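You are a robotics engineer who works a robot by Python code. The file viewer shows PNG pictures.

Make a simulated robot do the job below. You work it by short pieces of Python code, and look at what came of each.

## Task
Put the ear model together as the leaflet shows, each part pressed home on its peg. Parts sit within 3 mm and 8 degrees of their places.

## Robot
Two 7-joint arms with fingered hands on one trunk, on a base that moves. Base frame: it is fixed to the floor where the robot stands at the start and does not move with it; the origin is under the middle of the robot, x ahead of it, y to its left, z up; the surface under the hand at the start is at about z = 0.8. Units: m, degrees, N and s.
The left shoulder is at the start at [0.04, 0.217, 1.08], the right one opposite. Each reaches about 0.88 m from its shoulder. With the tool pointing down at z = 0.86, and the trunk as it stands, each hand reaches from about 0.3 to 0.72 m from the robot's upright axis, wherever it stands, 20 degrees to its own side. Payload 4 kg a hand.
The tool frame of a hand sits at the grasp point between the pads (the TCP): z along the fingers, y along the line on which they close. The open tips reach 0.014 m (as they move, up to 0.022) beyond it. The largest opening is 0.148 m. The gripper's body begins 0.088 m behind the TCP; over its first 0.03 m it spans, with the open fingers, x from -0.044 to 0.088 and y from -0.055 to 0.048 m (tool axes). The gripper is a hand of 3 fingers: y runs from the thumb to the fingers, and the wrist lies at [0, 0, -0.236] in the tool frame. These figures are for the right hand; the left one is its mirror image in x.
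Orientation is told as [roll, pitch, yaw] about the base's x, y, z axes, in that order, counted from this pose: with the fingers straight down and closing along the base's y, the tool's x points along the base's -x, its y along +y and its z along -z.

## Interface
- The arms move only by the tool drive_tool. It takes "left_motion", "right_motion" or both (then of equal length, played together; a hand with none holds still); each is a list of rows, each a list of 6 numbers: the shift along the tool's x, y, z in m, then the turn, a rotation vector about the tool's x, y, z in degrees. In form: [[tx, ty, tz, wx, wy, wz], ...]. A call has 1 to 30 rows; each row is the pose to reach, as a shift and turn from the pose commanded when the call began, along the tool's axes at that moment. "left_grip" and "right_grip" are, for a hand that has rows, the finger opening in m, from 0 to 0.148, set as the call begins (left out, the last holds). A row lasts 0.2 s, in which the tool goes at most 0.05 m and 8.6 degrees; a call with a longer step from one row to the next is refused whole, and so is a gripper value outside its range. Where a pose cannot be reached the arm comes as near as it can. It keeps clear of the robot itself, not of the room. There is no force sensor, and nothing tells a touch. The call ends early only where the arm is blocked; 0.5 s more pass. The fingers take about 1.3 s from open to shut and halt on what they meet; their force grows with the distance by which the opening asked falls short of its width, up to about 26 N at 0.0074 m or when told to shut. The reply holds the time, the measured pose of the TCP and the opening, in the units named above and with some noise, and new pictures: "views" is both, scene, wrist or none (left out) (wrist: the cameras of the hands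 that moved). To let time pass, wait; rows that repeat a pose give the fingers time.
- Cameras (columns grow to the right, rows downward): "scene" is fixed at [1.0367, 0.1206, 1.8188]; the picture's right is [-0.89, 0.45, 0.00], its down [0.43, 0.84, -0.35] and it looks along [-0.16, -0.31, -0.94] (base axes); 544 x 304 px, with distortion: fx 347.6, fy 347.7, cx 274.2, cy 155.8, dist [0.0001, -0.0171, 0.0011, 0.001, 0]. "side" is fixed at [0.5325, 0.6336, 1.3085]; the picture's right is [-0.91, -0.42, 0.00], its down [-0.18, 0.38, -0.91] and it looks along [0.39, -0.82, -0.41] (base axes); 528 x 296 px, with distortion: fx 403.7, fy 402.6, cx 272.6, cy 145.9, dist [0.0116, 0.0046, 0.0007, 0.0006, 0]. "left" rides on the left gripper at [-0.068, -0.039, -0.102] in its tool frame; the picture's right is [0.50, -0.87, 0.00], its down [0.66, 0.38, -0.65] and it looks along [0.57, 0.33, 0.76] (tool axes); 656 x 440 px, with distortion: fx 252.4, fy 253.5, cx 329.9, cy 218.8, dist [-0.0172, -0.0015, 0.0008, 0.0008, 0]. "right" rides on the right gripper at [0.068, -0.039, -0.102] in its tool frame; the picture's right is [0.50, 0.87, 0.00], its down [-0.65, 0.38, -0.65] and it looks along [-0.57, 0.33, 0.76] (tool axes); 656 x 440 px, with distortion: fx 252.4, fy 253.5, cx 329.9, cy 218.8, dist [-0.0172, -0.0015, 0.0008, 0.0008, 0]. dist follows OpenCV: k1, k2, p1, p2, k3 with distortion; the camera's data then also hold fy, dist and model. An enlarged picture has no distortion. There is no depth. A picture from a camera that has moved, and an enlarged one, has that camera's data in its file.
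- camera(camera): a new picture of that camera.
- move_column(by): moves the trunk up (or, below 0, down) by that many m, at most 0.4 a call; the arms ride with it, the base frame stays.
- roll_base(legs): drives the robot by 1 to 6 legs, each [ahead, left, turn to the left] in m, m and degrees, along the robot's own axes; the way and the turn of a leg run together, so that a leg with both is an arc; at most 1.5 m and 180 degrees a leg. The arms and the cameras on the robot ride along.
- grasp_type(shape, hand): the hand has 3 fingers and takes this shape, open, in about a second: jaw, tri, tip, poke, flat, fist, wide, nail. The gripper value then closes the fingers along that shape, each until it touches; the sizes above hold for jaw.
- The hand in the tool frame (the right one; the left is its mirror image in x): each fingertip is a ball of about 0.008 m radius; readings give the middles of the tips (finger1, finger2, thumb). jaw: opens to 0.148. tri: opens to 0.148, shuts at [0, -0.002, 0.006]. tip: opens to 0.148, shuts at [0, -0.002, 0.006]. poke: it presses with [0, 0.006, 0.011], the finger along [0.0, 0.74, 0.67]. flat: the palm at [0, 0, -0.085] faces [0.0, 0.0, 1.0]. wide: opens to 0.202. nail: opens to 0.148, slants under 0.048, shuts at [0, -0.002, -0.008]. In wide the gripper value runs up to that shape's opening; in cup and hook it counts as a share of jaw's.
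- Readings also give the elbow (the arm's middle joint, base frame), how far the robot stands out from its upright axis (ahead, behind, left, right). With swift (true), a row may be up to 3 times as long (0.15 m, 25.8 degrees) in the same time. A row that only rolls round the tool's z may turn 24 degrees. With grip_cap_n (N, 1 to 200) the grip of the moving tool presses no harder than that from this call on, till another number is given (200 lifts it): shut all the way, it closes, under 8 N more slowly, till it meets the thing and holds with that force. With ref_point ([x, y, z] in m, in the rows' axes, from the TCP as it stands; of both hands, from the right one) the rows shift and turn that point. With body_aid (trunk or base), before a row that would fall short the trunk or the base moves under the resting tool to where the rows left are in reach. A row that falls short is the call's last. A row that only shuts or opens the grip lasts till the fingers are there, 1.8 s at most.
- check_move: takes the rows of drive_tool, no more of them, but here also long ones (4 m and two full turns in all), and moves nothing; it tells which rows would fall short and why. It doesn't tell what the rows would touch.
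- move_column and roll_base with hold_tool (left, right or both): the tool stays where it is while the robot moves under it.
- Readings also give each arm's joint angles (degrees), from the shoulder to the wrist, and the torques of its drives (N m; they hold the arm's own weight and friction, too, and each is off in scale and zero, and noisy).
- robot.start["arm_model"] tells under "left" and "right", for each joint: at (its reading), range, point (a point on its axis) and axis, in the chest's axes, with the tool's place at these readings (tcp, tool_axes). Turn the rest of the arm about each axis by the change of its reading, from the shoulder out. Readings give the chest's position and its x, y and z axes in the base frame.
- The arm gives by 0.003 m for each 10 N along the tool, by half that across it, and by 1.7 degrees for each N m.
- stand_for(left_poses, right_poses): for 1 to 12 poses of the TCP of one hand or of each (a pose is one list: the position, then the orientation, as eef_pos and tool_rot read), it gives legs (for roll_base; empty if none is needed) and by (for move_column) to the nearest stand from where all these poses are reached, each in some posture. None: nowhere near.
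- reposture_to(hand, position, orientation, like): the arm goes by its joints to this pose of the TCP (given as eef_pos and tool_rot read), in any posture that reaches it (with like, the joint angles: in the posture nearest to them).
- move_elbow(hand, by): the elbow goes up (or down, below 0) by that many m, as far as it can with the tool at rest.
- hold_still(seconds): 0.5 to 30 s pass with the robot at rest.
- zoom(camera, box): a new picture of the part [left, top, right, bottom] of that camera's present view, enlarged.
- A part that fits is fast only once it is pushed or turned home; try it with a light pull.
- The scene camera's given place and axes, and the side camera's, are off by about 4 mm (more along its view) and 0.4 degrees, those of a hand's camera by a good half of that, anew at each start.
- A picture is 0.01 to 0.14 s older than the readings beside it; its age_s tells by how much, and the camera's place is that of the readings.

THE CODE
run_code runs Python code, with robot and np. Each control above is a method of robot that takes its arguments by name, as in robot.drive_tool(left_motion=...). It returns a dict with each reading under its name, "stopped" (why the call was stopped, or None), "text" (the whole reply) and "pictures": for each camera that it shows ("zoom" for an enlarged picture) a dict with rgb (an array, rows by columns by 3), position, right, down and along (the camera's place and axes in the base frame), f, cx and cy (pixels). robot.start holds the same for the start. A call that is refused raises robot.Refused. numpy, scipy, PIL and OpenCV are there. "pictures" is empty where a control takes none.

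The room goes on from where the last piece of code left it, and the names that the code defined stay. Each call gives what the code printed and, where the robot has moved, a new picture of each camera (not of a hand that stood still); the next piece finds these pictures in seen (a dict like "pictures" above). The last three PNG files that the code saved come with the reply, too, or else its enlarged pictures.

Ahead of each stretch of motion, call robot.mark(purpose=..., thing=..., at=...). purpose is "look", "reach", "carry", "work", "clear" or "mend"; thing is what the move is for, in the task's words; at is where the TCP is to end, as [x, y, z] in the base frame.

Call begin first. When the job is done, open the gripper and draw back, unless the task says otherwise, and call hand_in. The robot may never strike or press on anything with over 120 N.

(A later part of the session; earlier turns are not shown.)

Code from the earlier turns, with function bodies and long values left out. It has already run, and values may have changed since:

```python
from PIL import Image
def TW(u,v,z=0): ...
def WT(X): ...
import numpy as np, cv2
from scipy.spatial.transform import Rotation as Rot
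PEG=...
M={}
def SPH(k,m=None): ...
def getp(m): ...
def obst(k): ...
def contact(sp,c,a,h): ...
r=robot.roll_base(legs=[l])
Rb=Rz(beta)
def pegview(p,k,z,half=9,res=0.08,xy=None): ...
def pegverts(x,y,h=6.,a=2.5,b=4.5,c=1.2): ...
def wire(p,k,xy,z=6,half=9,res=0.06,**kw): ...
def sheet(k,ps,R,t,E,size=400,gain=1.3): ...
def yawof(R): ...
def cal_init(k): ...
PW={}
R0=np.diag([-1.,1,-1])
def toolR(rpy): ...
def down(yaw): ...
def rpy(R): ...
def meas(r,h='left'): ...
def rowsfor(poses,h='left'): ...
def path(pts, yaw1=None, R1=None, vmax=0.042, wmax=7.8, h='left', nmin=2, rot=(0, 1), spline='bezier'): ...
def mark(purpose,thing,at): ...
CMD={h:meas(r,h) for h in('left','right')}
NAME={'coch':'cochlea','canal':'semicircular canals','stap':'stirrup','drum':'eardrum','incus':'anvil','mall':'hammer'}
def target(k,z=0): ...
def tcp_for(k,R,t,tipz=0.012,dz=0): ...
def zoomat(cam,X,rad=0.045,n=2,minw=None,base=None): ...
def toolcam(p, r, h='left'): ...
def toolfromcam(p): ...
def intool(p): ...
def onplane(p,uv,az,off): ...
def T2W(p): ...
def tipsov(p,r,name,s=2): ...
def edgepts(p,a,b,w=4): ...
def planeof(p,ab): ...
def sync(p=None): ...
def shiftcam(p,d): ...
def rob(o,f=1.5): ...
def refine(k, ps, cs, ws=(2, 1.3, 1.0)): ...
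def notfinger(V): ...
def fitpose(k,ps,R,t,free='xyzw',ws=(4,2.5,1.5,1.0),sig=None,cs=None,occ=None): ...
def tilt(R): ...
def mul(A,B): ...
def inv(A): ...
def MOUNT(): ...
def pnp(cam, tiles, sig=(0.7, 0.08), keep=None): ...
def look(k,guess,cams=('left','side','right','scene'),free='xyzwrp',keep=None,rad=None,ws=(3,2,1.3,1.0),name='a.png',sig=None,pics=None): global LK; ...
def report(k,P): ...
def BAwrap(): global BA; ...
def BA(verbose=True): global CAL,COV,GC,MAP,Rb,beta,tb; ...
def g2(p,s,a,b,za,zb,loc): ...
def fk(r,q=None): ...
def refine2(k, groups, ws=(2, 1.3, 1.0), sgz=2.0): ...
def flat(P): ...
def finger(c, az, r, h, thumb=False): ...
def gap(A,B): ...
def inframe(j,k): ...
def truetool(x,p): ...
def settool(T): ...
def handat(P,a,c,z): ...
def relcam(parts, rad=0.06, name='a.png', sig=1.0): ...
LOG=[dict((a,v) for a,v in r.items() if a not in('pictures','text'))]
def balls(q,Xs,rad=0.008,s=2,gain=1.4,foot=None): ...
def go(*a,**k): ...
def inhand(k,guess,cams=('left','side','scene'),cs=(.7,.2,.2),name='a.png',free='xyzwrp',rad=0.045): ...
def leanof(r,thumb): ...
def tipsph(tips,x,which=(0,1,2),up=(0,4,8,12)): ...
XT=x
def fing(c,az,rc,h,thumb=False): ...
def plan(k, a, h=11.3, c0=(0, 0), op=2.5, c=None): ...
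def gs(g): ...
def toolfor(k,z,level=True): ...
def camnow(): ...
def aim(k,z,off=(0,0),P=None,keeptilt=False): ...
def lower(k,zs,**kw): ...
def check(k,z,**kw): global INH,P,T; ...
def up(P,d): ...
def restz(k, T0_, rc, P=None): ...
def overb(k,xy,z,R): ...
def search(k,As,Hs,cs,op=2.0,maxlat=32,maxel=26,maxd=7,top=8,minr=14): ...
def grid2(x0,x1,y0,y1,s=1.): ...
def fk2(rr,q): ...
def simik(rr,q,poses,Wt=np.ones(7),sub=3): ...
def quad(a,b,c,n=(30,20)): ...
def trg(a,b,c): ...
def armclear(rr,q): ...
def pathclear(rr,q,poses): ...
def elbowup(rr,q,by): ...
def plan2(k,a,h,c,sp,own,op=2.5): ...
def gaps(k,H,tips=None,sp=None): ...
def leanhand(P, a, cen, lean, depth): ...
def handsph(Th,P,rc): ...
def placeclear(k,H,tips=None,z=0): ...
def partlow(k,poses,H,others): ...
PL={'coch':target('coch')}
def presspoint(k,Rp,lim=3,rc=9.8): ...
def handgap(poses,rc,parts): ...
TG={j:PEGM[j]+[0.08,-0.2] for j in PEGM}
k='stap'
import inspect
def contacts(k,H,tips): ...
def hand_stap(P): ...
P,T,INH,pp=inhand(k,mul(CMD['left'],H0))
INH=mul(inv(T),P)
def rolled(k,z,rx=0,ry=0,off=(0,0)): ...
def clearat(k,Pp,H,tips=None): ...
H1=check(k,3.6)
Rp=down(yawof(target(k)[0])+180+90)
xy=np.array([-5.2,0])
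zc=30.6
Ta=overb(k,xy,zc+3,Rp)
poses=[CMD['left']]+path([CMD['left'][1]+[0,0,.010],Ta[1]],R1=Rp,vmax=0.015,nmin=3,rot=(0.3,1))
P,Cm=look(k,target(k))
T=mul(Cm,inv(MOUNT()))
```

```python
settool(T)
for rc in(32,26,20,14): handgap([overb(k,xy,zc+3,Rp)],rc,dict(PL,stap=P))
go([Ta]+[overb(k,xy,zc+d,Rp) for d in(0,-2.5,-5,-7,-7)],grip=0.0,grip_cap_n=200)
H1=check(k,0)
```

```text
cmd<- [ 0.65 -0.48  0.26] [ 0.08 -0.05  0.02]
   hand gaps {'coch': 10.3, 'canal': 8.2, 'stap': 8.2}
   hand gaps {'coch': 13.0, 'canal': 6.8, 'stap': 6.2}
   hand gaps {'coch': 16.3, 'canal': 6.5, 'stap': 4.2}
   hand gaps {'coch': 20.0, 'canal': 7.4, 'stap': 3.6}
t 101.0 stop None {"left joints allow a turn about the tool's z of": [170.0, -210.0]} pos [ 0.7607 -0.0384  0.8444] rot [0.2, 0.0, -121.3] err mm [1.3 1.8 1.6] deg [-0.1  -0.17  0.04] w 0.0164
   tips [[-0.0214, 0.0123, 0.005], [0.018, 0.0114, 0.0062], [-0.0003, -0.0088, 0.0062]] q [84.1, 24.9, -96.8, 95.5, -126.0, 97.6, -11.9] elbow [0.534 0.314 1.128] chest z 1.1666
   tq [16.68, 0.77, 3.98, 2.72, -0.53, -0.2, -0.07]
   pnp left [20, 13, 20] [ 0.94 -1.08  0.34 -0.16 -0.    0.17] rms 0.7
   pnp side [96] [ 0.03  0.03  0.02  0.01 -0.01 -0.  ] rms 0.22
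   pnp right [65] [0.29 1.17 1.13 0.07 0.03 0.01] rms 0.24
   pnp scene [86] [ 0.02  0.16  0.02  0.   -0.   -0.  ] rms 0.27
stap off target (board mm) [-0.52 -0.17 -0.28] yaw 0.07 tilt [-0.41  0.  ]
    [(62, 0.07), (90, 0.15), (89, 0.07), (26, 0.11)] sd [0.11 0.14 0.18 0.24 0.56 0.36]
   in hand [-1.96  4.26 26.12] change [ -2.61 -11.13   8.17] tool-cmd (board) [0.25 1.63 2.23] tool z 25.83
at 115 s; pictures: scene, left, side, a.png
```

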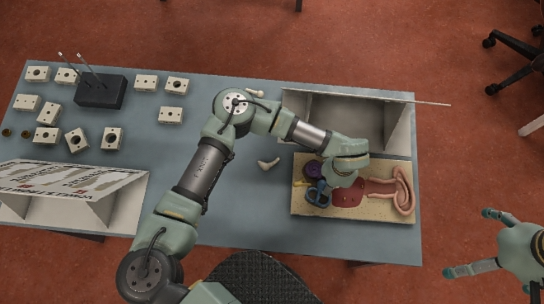

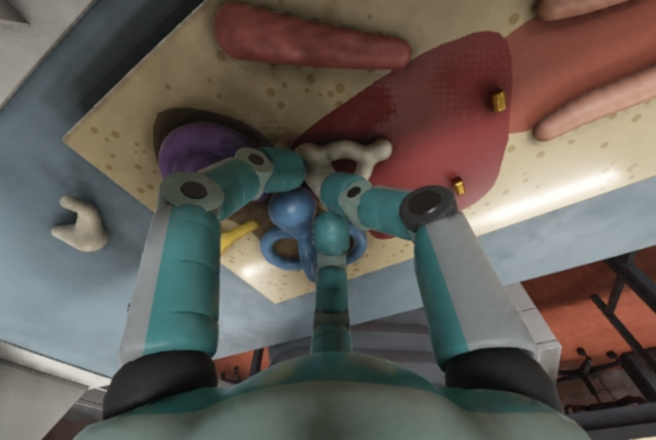

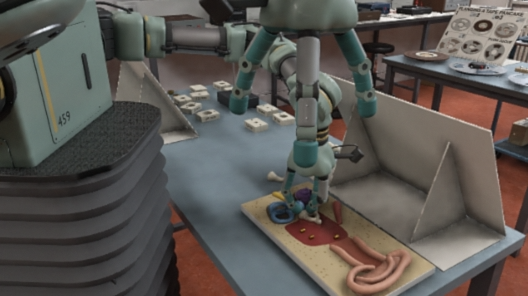

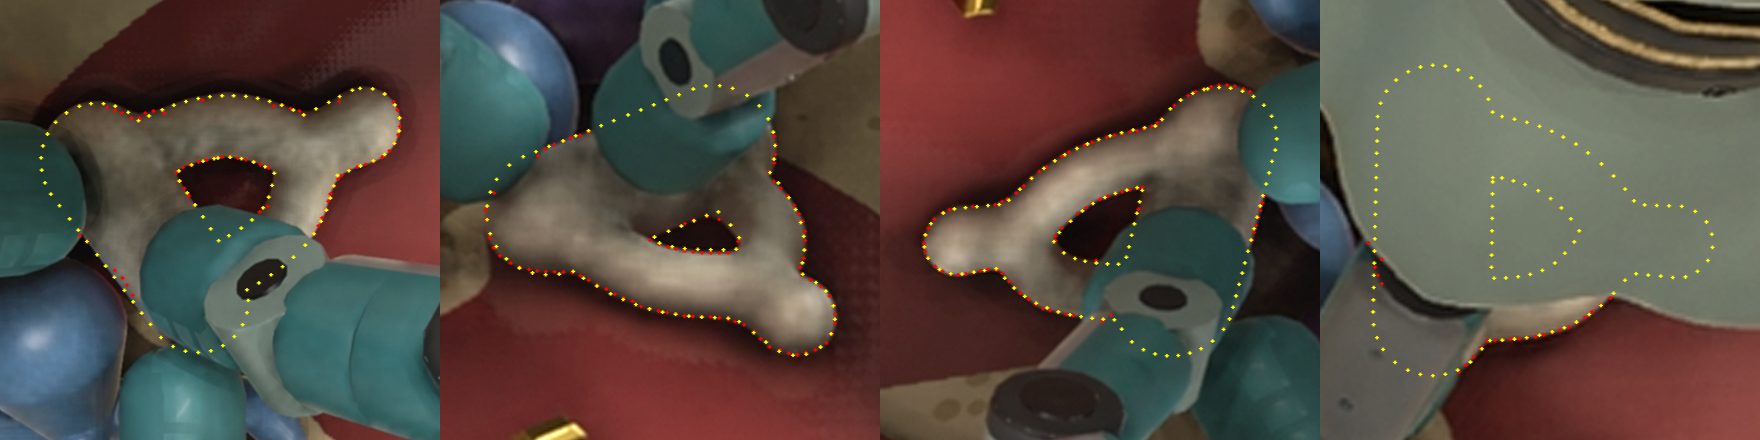

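```python
settool(T)
Ta=overb(k,xy,zc+3,Rp)
mark('mend',NAME[k],Ta[1])
go([up(CMD['left'],4),Ta])
P,Cm=look(k,target(k));T=mul(Cm,inv(MOUNT()))
print('tool',np.round((T[1]-target(k)[1])@Rb*1e3,2))
```

```text
cmd<- [1.06 1.26 2.23] [ 0.14 -0.49  0.01]
t 117.1 stop None {"left joints allow a turn about the tool's z of": [170.0, -210.0]} pos [ 0.7584 -0.0418  0.8492] rot [-0.3, -0.5, -121.3] err mm [-1.  -1.6 -3.6] deg [-0.27  0.52  0.04] w 0.0099
   tips [[-0.0144, 0.0082, 0.0045], [0.01, 0.0071, 0.0038], [0.0002, -0.0034, 0.004]] q [84.7, 25.3, -96.8, 96.6, -126.5, 97.7, -11.4] elbow [0.536 0.313 1.133] chest z 1.1664
   tq [19.89, 1.01, 5.14, 3.95, -0.24, 0.14, 0.07]
   pnp left [21, 15, 19] [-0.36  0.4   0.44  0.04 -0.01  0.04] rms 0.41
   pnp side [97] [-0.01  0.01  0.02  0.   -0.    0.  ] rms 0.22
   pnp right [65] [0.39 1.2  1.1  0.07 0.03 0.01] rms 0.21
   pnp scene [87] [ 0.03  0.15  0.04  0.   -0.   -0.  ] rms 0.28
stap off target (board mm) [-0.2   0.14 -0.04] yaw 0.39 tilt [ 0.34 -0.15]
    [(65, 0.11), (91, 0.17), (90, 0.1), (29, 0.12)] sd [0.11 0.14 0.19 0.25 0.52 0.37]
tool [-5.72 -1.12 31.07]
at 117 s; pictures: scene, left, side, a.png
```

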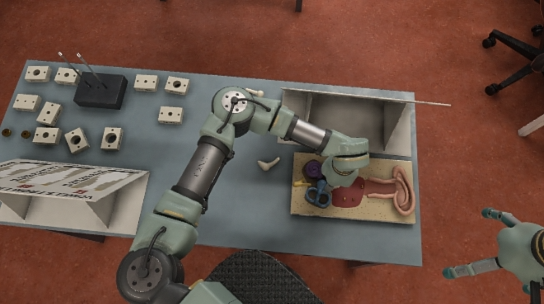

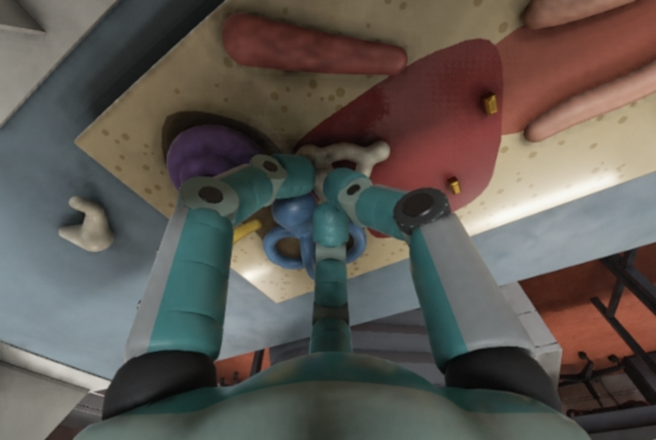

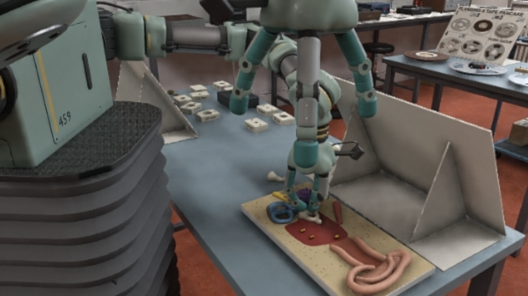

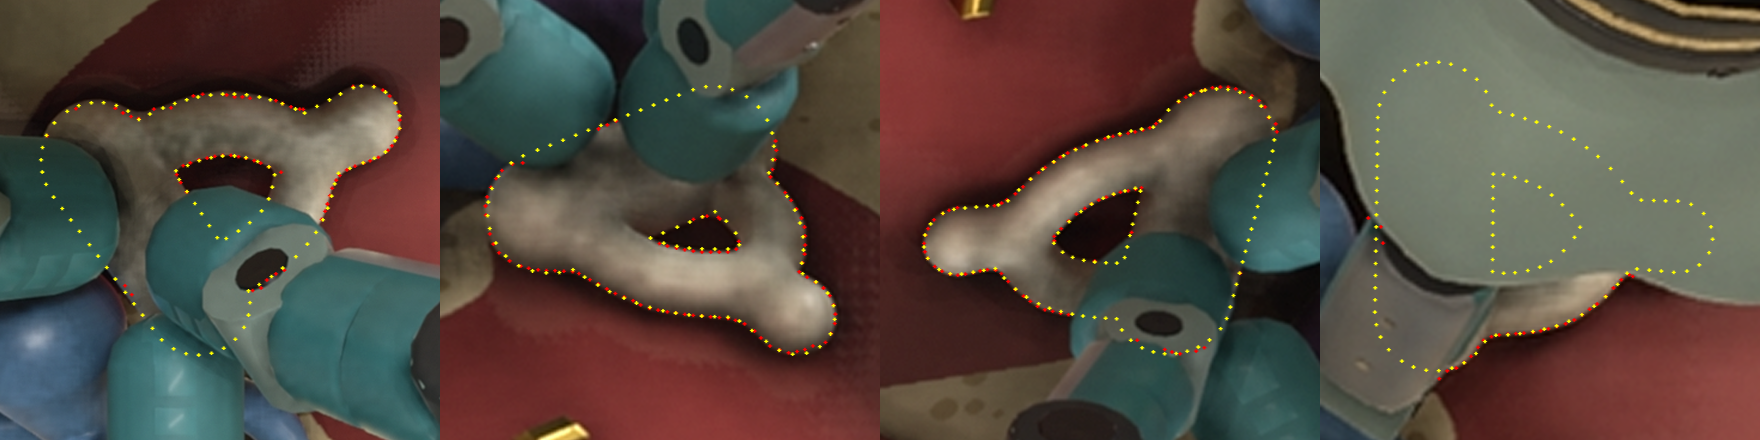

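```python
settool(T)
go([Ta,Ta],grip=0.0,grip_cap_n=200)
```

```text
cmd<- [-1.02 -0.68 -2.53] [-0.28  0.5  -0.02]
t 118.4 stop None {"left joints allow a turn about the tool's z of": [170.0, -210.0]} pos [ 0.7606 -0.0415  0.8534] rot [-0.2, -0.1, -121.3] err mm [ 1.2 -1.3  0.6] deg [0.02 0.22 0.04] w 0.0
   tips [[-0.0064, 0.0034, 0.0058], [0.0047, 0.0045, 0.0072], [-0.0005, -0.005, 0.0055]] q [84.9, 25.4, -96.5, 96.4, -125.9, 97.9, -11.8] elbow [0.538 0.315 1.131] chest z 1.1664
   tq [19.18, 0.86, 5.03, 3.48, -0.14, 0.17, -0.01]
at 118 s; pictures: scene, left, side
```

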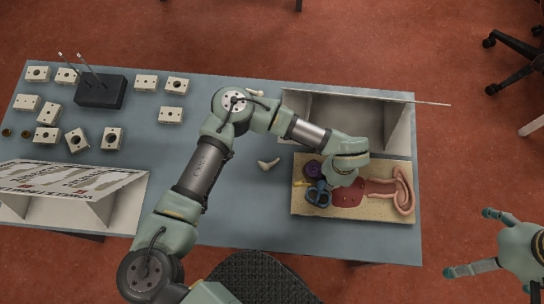

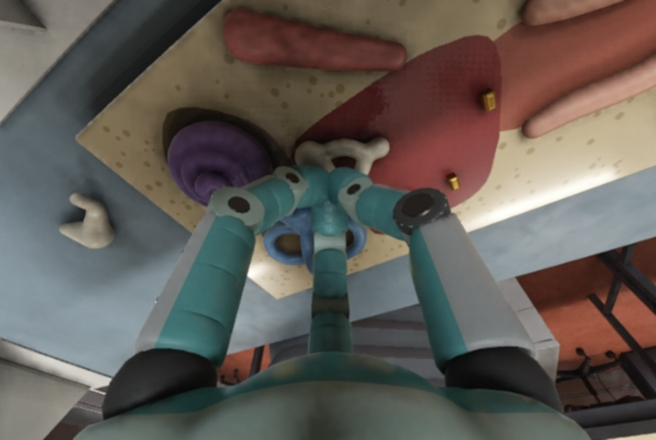

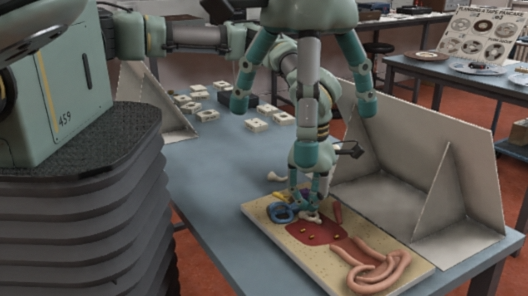

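```python
P,Cm=look(k,target(k));T=mul(Cm,inv(MOUNT()));print('tool',np.round((T[1]-target(k)[1])@Rb*1e3,2));settool(T)
xy=np.array([-4.7,0])
mark('work',NAME[k],overb(k,xy,zc,Rp)[1])
go([overb(k,xy,zc+d,Rp) for d in(0,-2.5,-5,-7.3,-7.3)])
H1=check(k,0)
```

```text
pnp left [25, 16, 20] [-0.8  -0.76 -1.05 -0.1   0.07 -0.06] rms 0.39
   pnp side [98] [-0.    0.01  0.03  0.   -0.01  0.  ] rms 0.24
   pnp right [65] [ 1.09  0.63 -0.18  0.04  0.01  0.02] rms 0.21
   pnp scene [88] [ 0.04  0.17  0.03  0.   -0.   -0.  ] rms 0.29
stap off target (board mm) [-0.15 -0.05 -0.23] yaw 0.03 tilt [0.   0.32]
    [(65, 0.08), (93, 0.19), (96, 0.14), (46, 0.19)] sd [0.11 0.14 0.2  0.24 0.59 0.37]
tool [-5.2  -0.4  33.58]
   cmd<- [-0.21 -0.35 -0.02] [0.15 0.19 0.01]
t 119.7 stop None {"left joints allow a turn about the tool's z of": [170.0, -210.0]} pos [ 0.7598 -0.0396  0.8486] rot [0.3, 0.0, -121.2] err mm [-0.   0.8  6.1] deg [-0.16 -0.26  0.14] w 0.0
   tips [[-0.0064, 0.0034, 0.0058], [0.0054, 0.0048, 0.0058], [-0.0006, -0.0044, 0.0064]] q [84.5, 24.8, -96.9, 95.4, -125.9, 97.8, -12.1] elbow [0.533 0.313 1.131] chest z 1.1666
   tq [13.47, 0.76, 2.01, 3.25, -0.2, -0.32, -0.05]
   pnp left [25, 13, 19] [ 0.34 -1.26 -1.11 -0.   -0.    0.1 ] rms 0.41
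   pnp side [95] [-0.01  0.03  0.03  0.01 -0.    0.  ] rms 0.25
   pnp right [64] [ 0.29 -0.14 -0.05 -0.01  0.03 -0.05] rms 0.22
   pnp scene [87] [ 0.03  0.16  0.04  0.   -0.   -0.  ] rms 0.3
stap off target (board mm) [-0.1  -0.03 -0.21] yaw 0.11 tilt [-0.24  0.04]
    [(61, 0.11), (90, 0.17), (88, 0.11), (31, 0.15)] sd [0.12 0.14 0.2  0.27 0.58 0.38]
   in hand [-0.99  5.5  29.33] change [-1.64 -9.89 11.37] tool-cmd (board) [-1.02  0.91  5.79] tool z 29.09
at 120 s; pictures: scene, left, side, a.png
```

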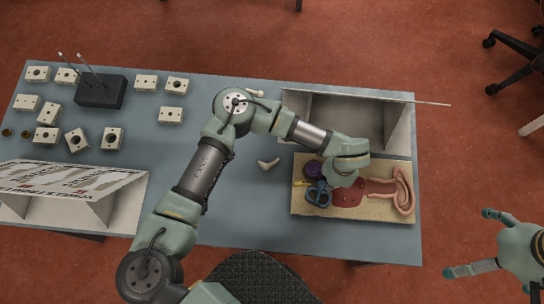

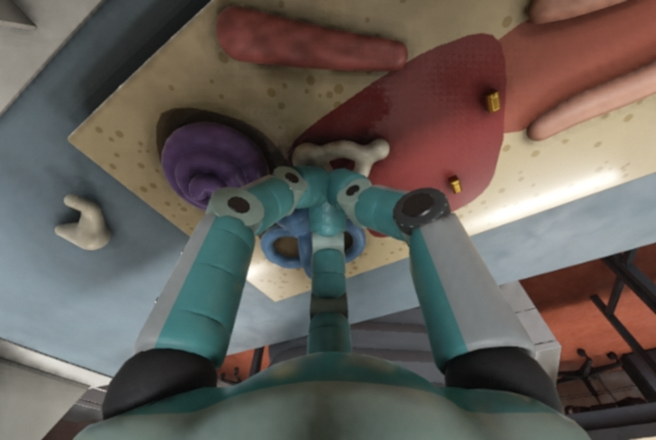

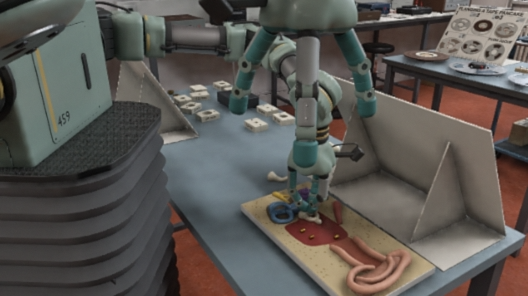

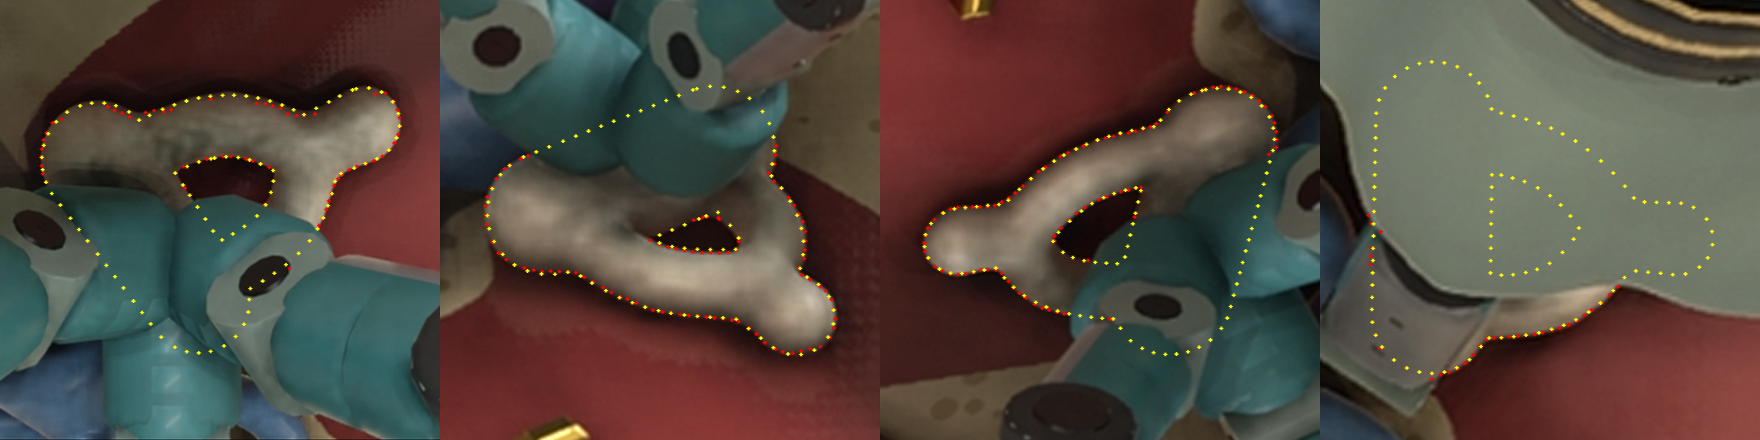

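```python
for L in LOG[-24:]: print(L['t'],L['left_eef_pos'],L['left_gripper_width'],L['left_joint torques'],L['left_joint angles'])
```

```text
63.5 [1.1766, -0.268, 0.8201] 0.0211 [1.54, 4.12, 3.57, 4.98, -0.12, 0.21, -0.02] [76.8, 104.4, -108.5, 134.6, -133.0, 77.7, 44.4]
65.6 [1.1634, -0.2651, 0.8224] 0.0289 [1.03, 3.6, 2.93, 5.28, -0.32, 0.1, 0.05] [76.9, 103.6, -110.0, 139.2, -142.5, 77.2, 54.2]
66.7 [1.1635, -0.2652, 0.8224] 0.0198 [1.15, 3.6, 3.28, 4.98, -0.25, 0.2, -0.01] [76.9, 103.6, -110.0, 139.2, -142.5, 77.2, 54.2]
67.9 [1.164, -0.2643, 0.8359] 0.0203 [1.45, 4.29, 3.56, 5.28, -0.24, 0.2, 0.0] [77.1, 105.2, -106.8, 140.4, -140.5, 80.0, 51.5]
74.3 [0.7897, -0.0526, 0.8527] 0.0193 [18.19, 1.37, 5.04, 3.65, 0.06, 0.11, -0.03] [86.4, 35.4, -100.1, 99.9, -108.0, 81.6, -70.0]
76.0 [0.791, -0.0522, 0.844] 0.02 [17.34, 0.5, 4.83, 3.86, 0.18, 0.26, 0.0] [83.9, 36.8, -98.6, 98.8, -105.5, 79.5, -72.7]
78.1 [0.7892, -0.0509, 0.8566] 0.0308 [19.12, 0.33, 4.69, 3.24, -0.2, 0.26, 0.05] [92.2, 28.4, -106.8, 103.7, -118.5, 88.5, -59.5]
80.7 [0.79, -0.0502, 0.8546] 0.0 [12.07, -0.56, 1.67, 2.28, -0.47, -0.51, -0.06] [91.7, 28.3, -106.6, 103.0, -118.0, 88.2, -60.1]
83.4 [1.0441, -0.2153, 0.84] 0.0555 [7.9, -1.49, 3.72, 4.24, -0.18, 0.28, -0.02] [100.6, 78.9, -123.5, 136.0, -132.3, 86.5, -98.4]
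85.1 [1.0435, -0.2161, 0.815] 0.0556 [7.74, -1.09, 3.62, 4.25, -0.06, 0.09, 0.06] [96.2, 77.1, -124.3, 133.9, -134.5, 81.9, -95.4]
86.1 [1.0433, -0.2159, 0.8151] 0.0482 [8.31, -0.11, 3.32, 4.75, -0.22, 0.22, 0.0] [96.1, 77.1, -124.3, 133.9, -134.5, 81.9, -95.3]
87.1 [1.0423, -0.2157, 0.8254] 0.0454 [8.79, -1.18, 3.86, 4.71, -0.06, 0.27, -0.05] [97.5, 77.7, -123.6, 134.7, -133.6, 83.7, -96.5]
88.1 [1.0432, -0.2156, 0.8197] 0.0454 [7.59, -0.09, 3.31, 4.4, -0.13, 0.15, -0.07] [96.4, 77.4, -123.8, 134.3, -134.3, 82.7, -95.7]
89.0 [1.0435, -0.2158, 0.8194] 0.0583 [8.32, -0.78, 3.59, 4.78, -0.11, 0.21, 0.02] [96.4, 77.4, -123.8, 134.3, -134.4, 82.7, -95.7]
90.1 [1.0436, -0.2169, 0.8154] 0.0587 [8.39, -0.99, 3.23, 4.25, -0.08, 0.16, -0.05] [96.7, 77.5, -124.9, 134.3, -134.8, 81.6, -107.4]
90.9 [1.0443, -0.2162, 0.8154] 0.049 [6.98, -0.08, 2.85, 4.13, -0.21, 0.18, -0.01] [96.6, 77.7, -124.9, 134.5, -134.9, 81.6, -107.5]
91.9 [1.0453, -0.2159, 0.8257] 0.0491 [8.69, -0.65, 3.69, 4.94, -0.14, 0.29, -0.07] [98.1, 78.4, -124.2, 135.4, -134.2, 83.6, -108.6]
96.1 [0.7503, -0.0381, 0.8495] 0.0498 [19.42, 1.11, 5.0, 3.96, -0.18, 0.16, -0.04] [85.4, 22.3, -97.5, 91.9, -125.4, 99.6, -13.8]
97.3 [0.7504, -0.0352, 0.8414] 0.0498 [19.34, 0.06, 4.76, 3.82, -0.06, 0.18, 0.08] [83.2, 23.1, -95.8, 88.8, -121.7, 98.1, -17.7]
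99.2 [0.76, -0.0419, 0.8536] 0.0536 [19.74, 0.37, 4.75, 3.5, -0.16, 0.29, -0.03] [84.9, 25.4, -96.6, 96.4, -125.8, 98.2, -11.9]
101.0 [0.7607, -0.0384, 0.8444] 0.0164 [16.68, 0.77, 3.98, 2.72, -0.53, -0.2, -0.07] [84.1, 24.9, -96.8, 95.5, -126.0, 97.6, -11.9]
117.1 [0.7584, -0.0418, 0.8492] 0.0099 [19.89, 1.01, 5.14, 3.95, -0.24, 0.14, 0.07] [84.7, 25.3, -96.8, 96.6, -126.5, 97.7, -11.4]
118.4 [0.7606, -0.0415, 0.8534] 0.0 [19.18, 0.86, 5.03, 3.48, -0.14, 0.17, -0.01] [84.9, 25.4, -96.5, 96.4, -125.9, 97.9, -11.8]
119.7 [0.7598, -0.0396, 0.8486] 0.0 [13.47, 0.76, 2.01, 3.25, -0.2, -0.32, -0.05] [84.5, 24.8, -96.9, 95.4, -125.9, 97.8, -12.1]
at 120 s; pictures: none, as the robot has not moved
```

```python
PL['stap']=target('stap')
k2='drum';print(M[k2]);s=SPH(k2);print(len(s),np.round(s.min(0),1),np.round(s.max(0),1))
import matplotlib;matplotlib.use('Agg');import matplotlib.pyplot as plt
def drawtop(ax,S,col,al=.25):
    for x in S: ax.add_patch(plt.Circle(x[:2],x[3],color=col,alpha=al,lw=0))
fig,ax=plt.subplots(1,3,figsize=(18,7))
drawtop(ax[0],obst(k2),'gray');drawtop(ax[0],s,'r');ax[0].set_xlim(-60,60);ax[0].set_ylim(-60,60)
drawtop(ax[1],s[:,[1,2,0,3]],'r');ax[1].set_xlim(-40,40);ax[1].set_ylim(-5,45)
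drawtop(ax[2],s[:,[0,2,1,3]],'r');ax[2].set_xlim(-40,40);ax[2].set_ylim(-5,45)
for a_ in ax:a_.set_aspect('equal');a_.grid()
plt.tight_layout();plt.savefig('b.png',dpi=80);plt.close()
pp={c:zoomat(c,PW[k2][1]+[0,0,.012],0.04) for c in('scene','side')}
Image.fromarray(np.hstack([pp[c]['rgb'][:290,:520] for c in pp])).resize((1560,435),Image.LANCZOS).save('a.png')
```

```text
[{'kind': 's', 'c': array([[  4.1653,  19.021 ,   5.0935,   6.0485],
       [  2.4547,   9.8709,   5.0904,   7.5759],
       [  0.3938,  -0.0316,   5.7966,   8.5726],
       [ -1.6415,  -9.8855,   5.5528,   7.7777],
       [ -3.7053, -19.6114,   4.666 ,   6.1492]]), 'n': 33}, {'kind': 's', 'c': array([[  4.1714,  18.9684,   6.9028,   3.2595],
       [  3.5675,  16.4264,  16.0416,   3.2121],
       [  1.8884,   9.6316,  22.8984,   3.2693],
       [ -0.311 ,   0.1794,  25.939 ,   3.185 ],
       [ -2.4552,  -9.4938,  23.4752,   3.1565],
       [ -3.7886, -16.5902,  16.3889,   3.3506],
       [ -4.1861, -19.1553,   7.1358,   3.3641]]), 'n': 49}]
237 [ -4.2 -19.6   4.7   1.5] [ 4.2 19.  25.9  8.6]
Traceback (most recent call last):
  File "code98", line 4, in <module>
    import matplotlib;matplotlib.use('Agg');import matplotlib.pyplot as plt
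    ^^^^^^^^^^^^^^^^^
ModuleNotFoundError: No module named 'matplotlib'
at 120 s; pictures: none, as the robot has not moved
```

```python
from PIL import ImageDraw
def topview(layers,rng=60,N=600,ax=(0,1),off=(0,0)):
    im=Image.new('RGB',(N,N),'white');d=ImageDraw.Draw(im,'RGBA');sc=N/(2*rng)
    for v in range(-100,101,10):
        d.line([(N/2+(v-off[0])*sc,0),(N/2+(v-off[0])*sc,N)],fill=(200,200,200) if v else (0,0,0));d.line([(0,N/2-(v-off[1])*sc),(N,N/2-(v-off[1])*sc)],fill=(200,200,200) if v else (0,0,0))
    for S,col in layers:
        for x in S:
            a_,b_=N/2+(x[ax[0]]-off[0])*sc,N/2-(x[ax[1]]-off[1])*sc;R_=x[3]*sc;d.ellipse([a_-R_,b_-R_,a_+R_,b_+R_],fill=col)
    return np.array(im)
Image.fromarray(np.hstack([topview([(obst(k2),(90,90,90,60)),(s,(255,0,0,40))]),topview([(s,(255,0,0,40))],35,ax=(1,2),off=(0,15)),topview([(s,(255,0,0,40))],35,ax=(0,2),off=(0,15))])).save('b.png')
pp={c:zoomat(c,PW[k2][1]+[0,0,.012],0.04) for c in('scene','side')}
Image.fromarray(np.hstack([pp[c]['rgb'][:290,:520] for c in pp])).resize((1560,435),Image.LANCZOS).save('a.png')
for a in range(0,120,5):
    for h in(11.,):
        seen_=[]
        for c0 in((0,0),(5,0),(-5,0),(0,6),(0,-6)):
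            g_=plan(k2,a,h,c0)
            if g_ and not any(np.linalg.norm(g_['c']-c)<.5 for c in seen_):
                seen_.append(g_['c']);print(a,np.round(g_['c'],1),round(g_['r'][0],1),'lat',g_['lat'],'el',g_['el'],'cl',g_['cl'],g_['cl2'])
```

```text
0 [ -4.8 -10.3] 18.7 lat [-20, 42, -27] el [19, 19, 27] cl [20.6, 4.8, -5.1] [19.4, 2.8, -6.5]
5 [ -4.5 -12.2] 18.3 lat [-22, 45, -18] el [19, 18, 27] cl [20.5, 7.4, -3.6] [19.4, 5.5, -4.4]
10 [ -3.9 -13.5] 18.0 lat [-26, 40, -10] el [19, 18, 27] cl [20.8, 9.6, -1.5] [19.8, 7.8, -1.9]
15 [ -3.2 -14.2] 17.8 lat [-33, 37, -4] el [19, 18, 27] cl [21.2, 11.4, 0.8] [20.5, 9.7, 0.7]
20 [ -2.3 -14.5] 17.8 lat [-37, 33, 2] el [18, 19, 27] cl [22.0, 11.1, 3.1] [21.6, 11.2, 3.3]
25 [ -1.3 -14.3] 17.9 lat [-41, 31, 9] el [18, 19, 27] cl [23.3, 10.2, 5.5] [23.1, 11.0, 5.8]
30 [ -0.3 -13.5] 18.2 lat [-41, 23, 16] el [18, 19, 27] cl [25.0, 9.8, 8.0] [23.9, 10.4, 8.4]
35 [  0.8 -12.1] 18.6 lat [-45, 17, 24] el [19, 19, 27] cl [25.7, 10.0, 10.5] [24.2, 10.4, 11.0]
40 [ 1.9 -9.7] 19.0 lat [-44, 13, 35] el [19, 19, 27] cl [23.1, 10.9, 13.2] [21.4, 11.1, 13.7]
45 [ 3.1 -5.3] 19.3 lat [-46, 7, 49] el [22, 18, 26] cl [17.7, 11.6, 14.8] [15.9, 10.6, 13.4]
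50 [4.3 0.2] 19.4 lat [-48, -3, 46] el [25, 18, 22] cl [11.9, 8.1, 15.4] [9.9, 7.3, 13.6]
55 [5.5 6.2] 19.2 lat [-42, -11, 46] el [25, 19, 19] cl [6.5, 4.4, 17.7] [4.4, 3.6, 15.8]
60 [5.6 9.5] 18.6 lat [-28, -17, 45] el [25, 20, 18] cl [4.7, 3.1, 20.1] [2.6, 2.4, 18.2]
65 [ 5.3 11.6] 18.2 lat [-19, -25, 43] el [25, 20, 18] cl [4.7, 2.7, 22.3] [2.8, 2.1, 20.5]
70 [ 4.7 13. ] 17.8 lat [-11, -29, 43] el [25, 20, 19] cl [5.7, 2.8, 24.4] [4.1, 2.4, 22.6]
75 [ 3.9 13.9] 17.6 lat [-5, -36, 41] el [25, 19, 19] cl [7.2, 3.2, 24.8] [6.0, 3.1, 23.3]
80 [ 3.  14.2] 17.6 lat [1, -37, 37] el [25, 19, 19] cl [9.2, 4.2, 23.8] [8.2, 4.3, 22.7]
85 [ 2. 14.] 17.7 lat [8, -40, 31] el [25, 19, 20] cl [8.1, 5.6, 22.9] [8.9, 6.1, 22.3]
90 [ 1.  13.2] 18.0 lat [15, -46, 27] el [25, 18, 20] cl [5.6, 7.6, 22.5] [6.2, 8.4, 22.0]
95 [-0.2 11.8] 18.5 lat [23, -44, 21] el [25, 18, 20] cl [2.7, 10.4, 22.7] [3.1, 11.4, 21.7]
100 [-1.4  9.4] 19.0 lat [34, -48, 17] el [25, 19, 19] cl [-0.2, 9.9, 23.4] [-0.3, 8.3, 21.5]
105 [-2.6  4.9] 19.4 lat [54, -49, 5] el [25, 20, 19] cl [-2.6, 4.6, 23.3] [-3.6, 2.7, 21.4]
110 [-3.9 -2.2] 19.3 lat [45, -51, -1] el [22, 25, 18] cl [-1.1, -1.8, 23.4] [-3.1, -3.8, 22.2]
115 [-4.8 -7.3] 19.1 lat [46, -39, -10] el [20, 27, 19] cl [2.2, -5.1, 21.1] [0.1, -7.2, 19.9]
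at 120 s; pictures: b.png, a.png
```

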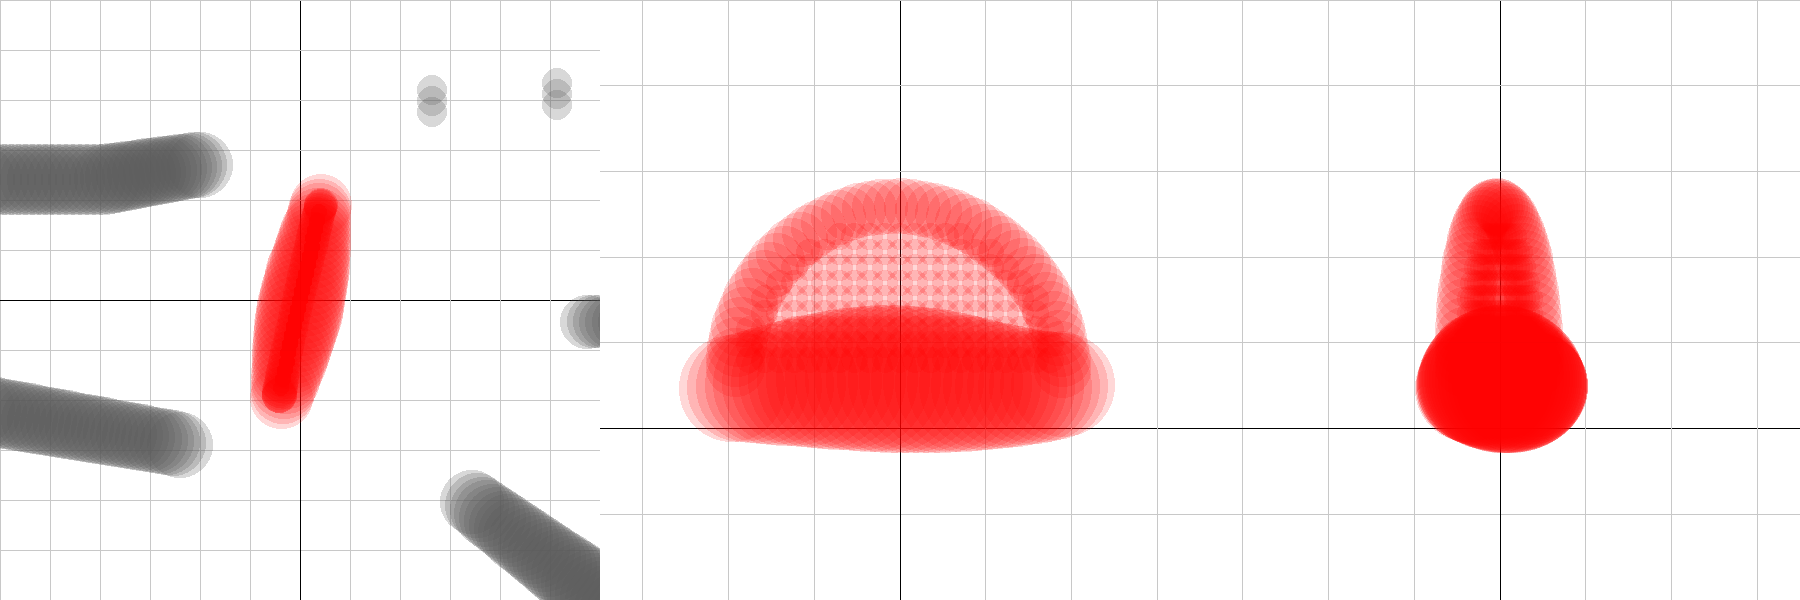

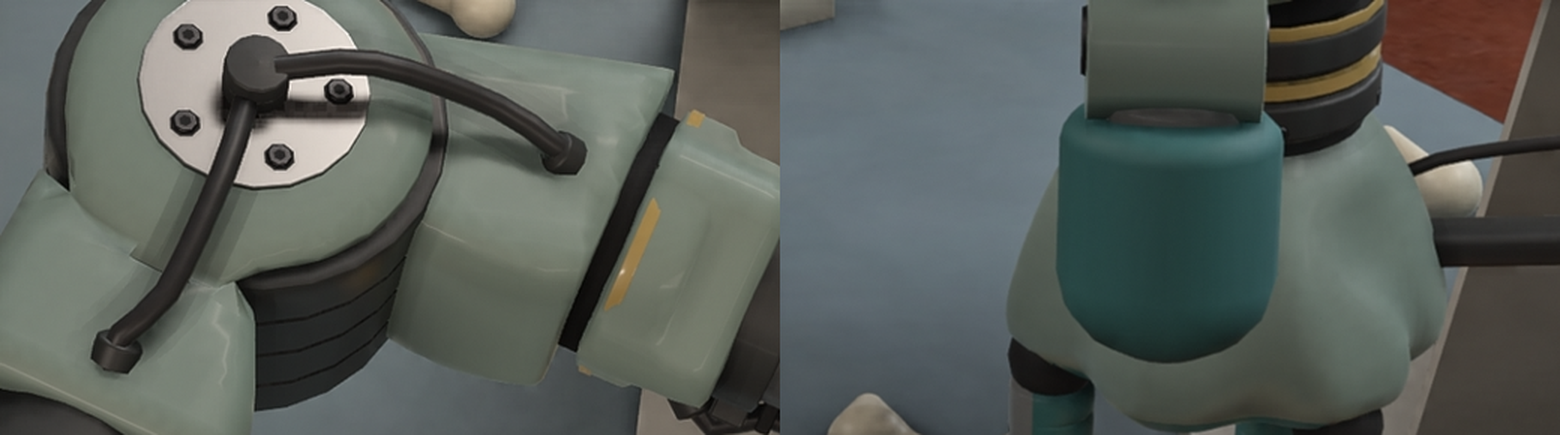

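```python
k='drum'
for h in(17,18.5,20,21,22):
    for a in(348,168):
        g_=plan(k,a,h,(-4 if a>200 else 4,0),op=3)
        if g_: print(h,a,np.round(g_['c'],1),round(g_['r'][0],1),'lat',g_['lat'],'el',g_['el'],'cl',g_['cl'],g_['cl2'])
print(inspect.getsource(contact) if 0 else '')
print(PW[k], TG[k],PEG[k])
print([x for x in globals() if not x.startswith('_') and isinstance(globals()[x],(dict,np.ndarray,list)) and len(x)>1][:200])
```

```text
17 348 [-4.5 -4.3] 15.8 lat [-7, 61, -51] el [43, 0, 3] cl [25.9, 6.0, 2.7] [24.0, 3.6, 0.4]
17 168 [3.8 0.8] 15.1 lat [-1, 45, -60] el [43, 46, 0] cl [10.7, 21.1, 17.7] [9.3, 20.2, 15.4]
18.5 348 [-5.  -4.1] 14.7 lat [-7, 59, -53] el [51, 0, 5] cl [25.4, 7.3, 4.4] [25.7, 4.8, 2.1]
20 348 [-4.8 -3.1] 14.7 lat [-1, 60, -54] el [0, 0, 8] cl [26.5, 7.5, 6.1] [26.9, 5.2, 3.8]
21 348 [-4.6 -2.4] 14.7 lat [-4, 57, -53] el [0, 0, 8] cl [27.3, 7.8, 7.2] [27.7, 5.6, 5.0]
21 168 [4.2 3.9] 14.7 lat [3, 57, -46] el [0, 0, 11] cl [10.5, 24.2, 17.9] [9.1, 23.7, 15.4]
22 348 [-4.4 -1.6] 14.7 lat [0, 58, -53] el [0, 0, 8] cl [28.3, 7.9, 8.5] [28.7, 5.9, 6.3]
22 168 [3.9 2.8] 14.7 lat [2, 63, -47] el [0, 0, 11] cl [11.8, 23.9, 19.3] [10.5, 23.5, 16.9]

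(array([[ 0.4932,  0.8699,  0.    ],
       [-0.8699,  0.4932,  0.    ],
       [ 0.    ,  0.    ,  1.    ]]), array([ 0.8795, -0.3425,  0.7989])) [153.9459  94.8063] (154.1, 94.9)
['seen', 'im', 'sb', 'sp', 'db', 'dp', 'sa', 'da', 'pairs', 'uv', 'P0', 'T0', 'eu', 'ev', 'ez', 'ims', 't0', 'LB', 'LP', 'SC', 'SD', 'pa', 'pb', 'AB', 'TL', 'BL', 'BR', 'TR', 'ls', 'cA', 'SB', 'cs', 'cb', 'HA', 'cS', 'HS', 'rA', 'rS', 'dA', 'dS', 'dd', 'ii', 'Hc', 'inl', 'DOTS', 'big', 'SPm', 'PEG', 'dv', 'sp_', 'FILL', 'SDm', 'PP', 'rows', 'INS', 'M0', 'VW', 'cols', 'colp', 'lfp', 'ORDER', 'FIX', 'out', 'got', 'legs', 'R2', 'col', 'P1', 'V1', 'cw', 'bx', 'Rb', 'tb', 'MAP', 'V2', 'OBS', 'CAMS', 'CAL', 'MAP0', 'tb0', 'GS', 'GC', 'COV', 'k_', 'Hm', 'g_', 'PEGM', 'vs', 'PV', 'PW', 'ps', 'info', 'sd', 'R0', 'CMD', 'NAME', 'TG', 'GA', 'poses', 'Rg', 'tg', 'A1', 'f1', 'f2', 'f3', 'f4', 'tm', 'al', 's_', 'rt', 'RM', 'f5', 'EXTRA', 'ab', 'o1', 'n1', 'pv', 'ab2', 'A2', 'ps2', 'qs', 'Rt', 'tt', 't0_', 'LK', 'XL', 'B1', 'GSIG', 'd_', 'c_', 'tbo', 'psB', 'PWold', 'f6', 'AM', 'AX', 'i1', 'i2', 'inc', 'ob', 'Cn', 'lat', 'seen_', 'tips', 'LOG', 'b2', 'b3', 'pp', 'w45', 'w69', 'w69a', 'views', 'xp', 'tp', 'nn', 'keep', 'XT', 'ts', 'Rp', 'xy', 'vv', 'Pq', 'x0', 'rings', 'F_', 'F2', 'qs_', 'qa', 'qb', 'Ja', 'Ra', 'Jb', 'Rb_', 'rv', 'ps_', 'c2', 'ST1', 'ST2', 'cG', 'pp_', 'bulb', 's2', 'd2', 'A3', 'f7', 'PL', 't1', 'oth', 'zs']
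at 120 s; pictures: none, as the robot has not moved
```

```python
k='stap'
go([overb(k,xy,zc+d,Rp) for d in(-10,-10,-4,6)])
P,Cm=look(k,target(k));T=mul(Cm,inv(MOUNT()));print('tool',np.round((T[1]-target(k)[1])@Rb*1e3,2));settool(T)
PL['stap']=P
k='drum'
def hand_drum(P,h=20.3): return leanhand(P,348,(-4.5,0.95,h),0,0)
Rg,tg=hand_drum(PW[k]);t0=CMD['left'][1];t1=tg+[0,0,.036]
print(np.round(WT(t0),3),np.round(WT(t1),3),yawof(Rg@R0),yawof(CMD['left'][0]@R0))
poses=path([t0+[0,0,.05],TW(0.50,0.42,0.89),TW(0.56,0.33,0.89),t1+[0,0,.04],t1],R1=Rg,rot=(0.05,0.92))
print(len(poses));print(np.round([[*WT(p_[1]),yawof(p_[0]@R0)] for p_ in poses],3))
pathclear(r,r['left_joint angles'],poses)
print(robot.check_move(left_motion=rowsfor(poses))['text'])
```

```text
t 121.1 stop None {"left joints allow a turn about the tool's z of": [170.0, -210.0]} pos [ 0.761  -0.0412  0.8555] rot [0.4, 0.0, -121.2] err mm [ 1.2 -0.8 -0.3] deg [-0.21 -0.34  0.14] w 0.0
   tips [[-0.0049, 0.0041, 0.0046], [0.0054, 0.0048, 0.0058], [-0.0006, -0.0044, 0.0064]] q [85.4, 25.2, -96.8, 96.3, -125.4, 98.4, -12.0] elbow [0.536 0.315 1.136] chest z 1.1653
   tq [19.91, 0.97, 5.21, 3.46, -0.13, 0.23, -0.06]
   pnp left [25, 21, 22] [-0.3  -0.54  0.32 -0.02 -0.04  0.09] rms 0.42
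   pnp side [98] [-0.03  0.03  0.03  0.   -0.    0.  ] rms 0.21
   pnp right [68] [ 0.15 -0.19  0.05 -0.01  0.05 -0.04] rms 0.24
   pnp scene [88] [ 0.02  0.15  0.04  0.   -0.    0.  ] rms 0.28
stap off target (board mm) [-0.12 -0.04 -0.18] yaw 0.05 tilt [0.08 0.16]
    [(86, 0.08), (103, 0.15), (116, 0.16), (40, 0.12)] sd [0.1  0.12 0.16 0.21 0.4  0.34]
tool [-4.31  0.46 36.17]
   cmd<- [ 0.58  0.19 -0.43] [-0.06 -0.32  0.01]
[0.26  0.361 0.855] [0.52  0.174 0.862] 17.550683844618472 -121.3351193424757
23
[[   0.261    0.361    0.859 -121.335]
 [   0.268    0.362    0.869 -121.335]
 [   0.287    0.366    0.877 -115.368]
 [   0.306    0.368    0.882 -107.618]
 [   0.327    0.37     0.885  -99.869]
 [   0.347    0.371    0.887  -92.12 ]
 [   0.367    0.37     0.889  -84.37 ]
 [   0.388    0.368    0.89   -76.621]
 [   0.408    0.365    0.891  -68.871]
 [   0.428    0.36     0.892  -61.122]
 [   0.447    0.353    0.892  -53.372]
 [   0.465    0.343    0.892  -45.623]
 [   0.481    0.331    0.892  -37.873]
 [   0.496    0.317    0.892  -30.124]
 [   0.507    0.3      0.892  -22.374]
 [   0.516    0.281    0.891  -14.625]
 [   0.521    0.262    0.89    -6.875]
 [   0.525    0.241    0.888    0.874]
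 [   0.525    0.221    0.886    8.623]
 [   0.524    0.201    0.882   16.373]
 [   0.522    0.182    0.874   17.551]
 [   0.52     0.174    0.866   17.551]
 [   0.52     0.174    0.862   17.551]]
   clearance mm {'upper': 70, 'elbow': 70, 'fore': 51, 'wrist': 36, 'cam': 80, 'fingers': 31} end q [  74.   59.  -78.   87. -132.  106.   79.] elbow [0.752 0.328 1.113]
every row is in reach
left fingertips at the last pose, as now bent (base frame): [[0.881, -0.333, 0.856], [0.871, -0.336, 0.855], [0.879, -0.342, 0.855]]
at 121 s; pictures: scene, left, side, a.png
```

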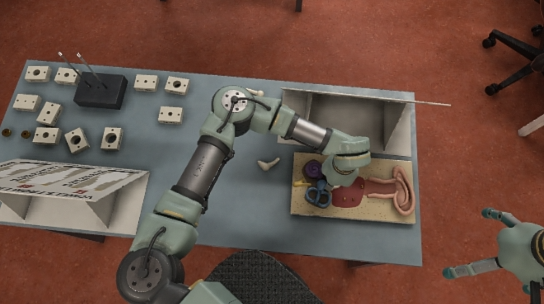

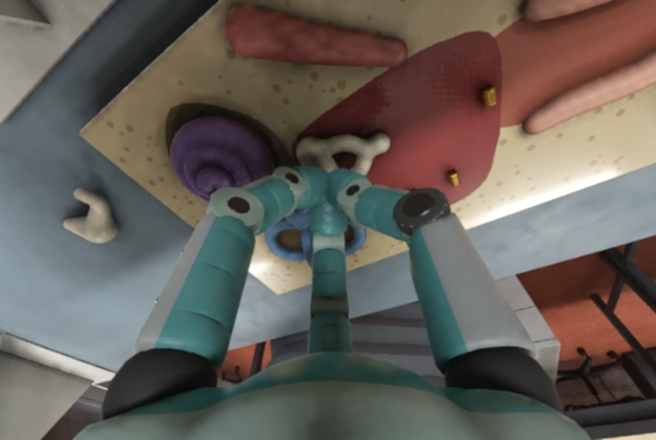

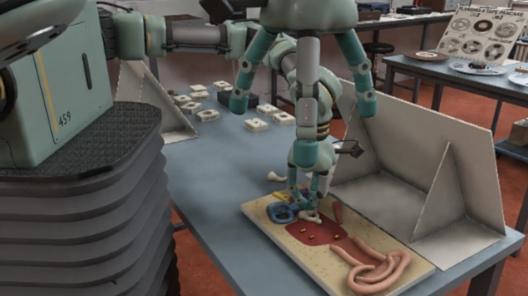

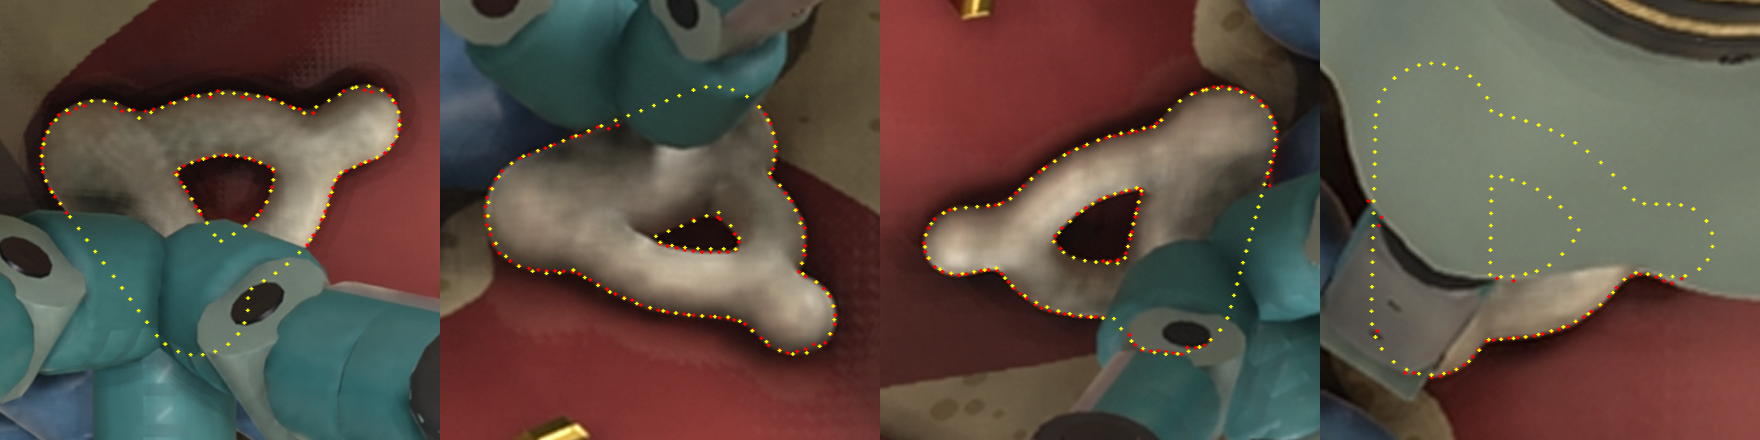

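```python
poses=path([t0+[0,0,.06],TW(0.50,0.42,0.885),TW(0.56,0.33,0.885),t1+[0,0,.035],t1],R1=Rg,rot=(0.06,0.93))
print(len(poses));print(np.round([[*WT(p_[1]),yawof(p_[0]@R0)] for p_ in poses[:4]],3))
for rc in(15,24,34): handgap([CMD['left']]+poses,rc,dict(PL,incus=PW['incus'],drum=PW['drum'],mall=PW['mall']))
pathclear(r,r['left_joint angles'],poses)
```

```text
23
[[   0.261    0.361    0.859 -121.335]
 [   0.267    0.362    0.87  -121.335]
 [   0.285    0.365    0.879 -116.964]
 [   0.304    0.368    0.884 -109.215]]
   hand gaps {'coch': 20.4, 'canal': 8.4, 'stap': 6.1, 'incus': 56.0, 'drum': 19.0, 'mall': 82.7}
   hand gaps {'coch': 15.4, 'canal': 8.1, 'stap': 7.6, 'incus': 55.5, 'drum': 23.0, 'mall': 79.6}
   hand gaps {'coch': 11.2, 'canal': 7.9, 'stap': 10.4, 'incus': 55.1, 'drum': 29.3, 'mall': 77.0}
   clearance mm {'upper': 70, 'elbow': 70, 'fore': 51, 'wrist': 36, 'cam': 79, 'fingers': 31} end q [  74.   59.  -78.   87. -132.  106.   79.] elbow [0.752 0.328 1.113]
at 121 s; pictures: none, as the robot has not moved
```

```python
mark('reach',NAME[k],tg)
go(poses,grip=0.045)
P,T,H,pp=inhand(k,PW[k],free='xyw')
print('moved',np.round((P[1]-PW[k][1])*1e3,2))
Image.fromarray(np.hstack([np.array(Image.fromarray(pp[c]['rgb']).resize((int(pp[c]['rgb'].shape[1]*500/pp[c]['rgb'].shape[0]),500),Image.LANCZOS)) for c in ('left','side')])).save('b.png')
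```

```text
t 126.7 stop None {"left joints allow a turn about the tool's z of": [260.0, -110.0]} pos [ 0.8774 -0.3377  0.8614] rot [0.0, 0.1, 17.6] err mm [-0.7  0.4 -0.1] deg [-0.03  0.1   0.05] w 0.044
   tips [[-0.0259, 0.0151, 0.0057], [0.0257, 0.0149, 0.0063], [0.0001, -0.0299, 0.0052]] q [73.1, 59.9, -76.8, 89.1, -132.5, 106.5, 79.8] elbow [0.757 0.33  1.113] chest z 1.1669
   tq [15.61, 3.63, 4.82, 4.33, -0.21, 0.32, 0.02]
drum at [523.92 170.79   0.  ] yaw -61.03 tilt [0. 0.] [(81, 0.22), (0, 0), (45, 0.15)] sd [0.28 0.24 0.35] 
   in hand [-0.98 -4.84 62.61] tool z 62.62
moved [ 0.38 -0.03  0.  ]
at 127 s; pictures: scene, left, side, a.png, b.png
```

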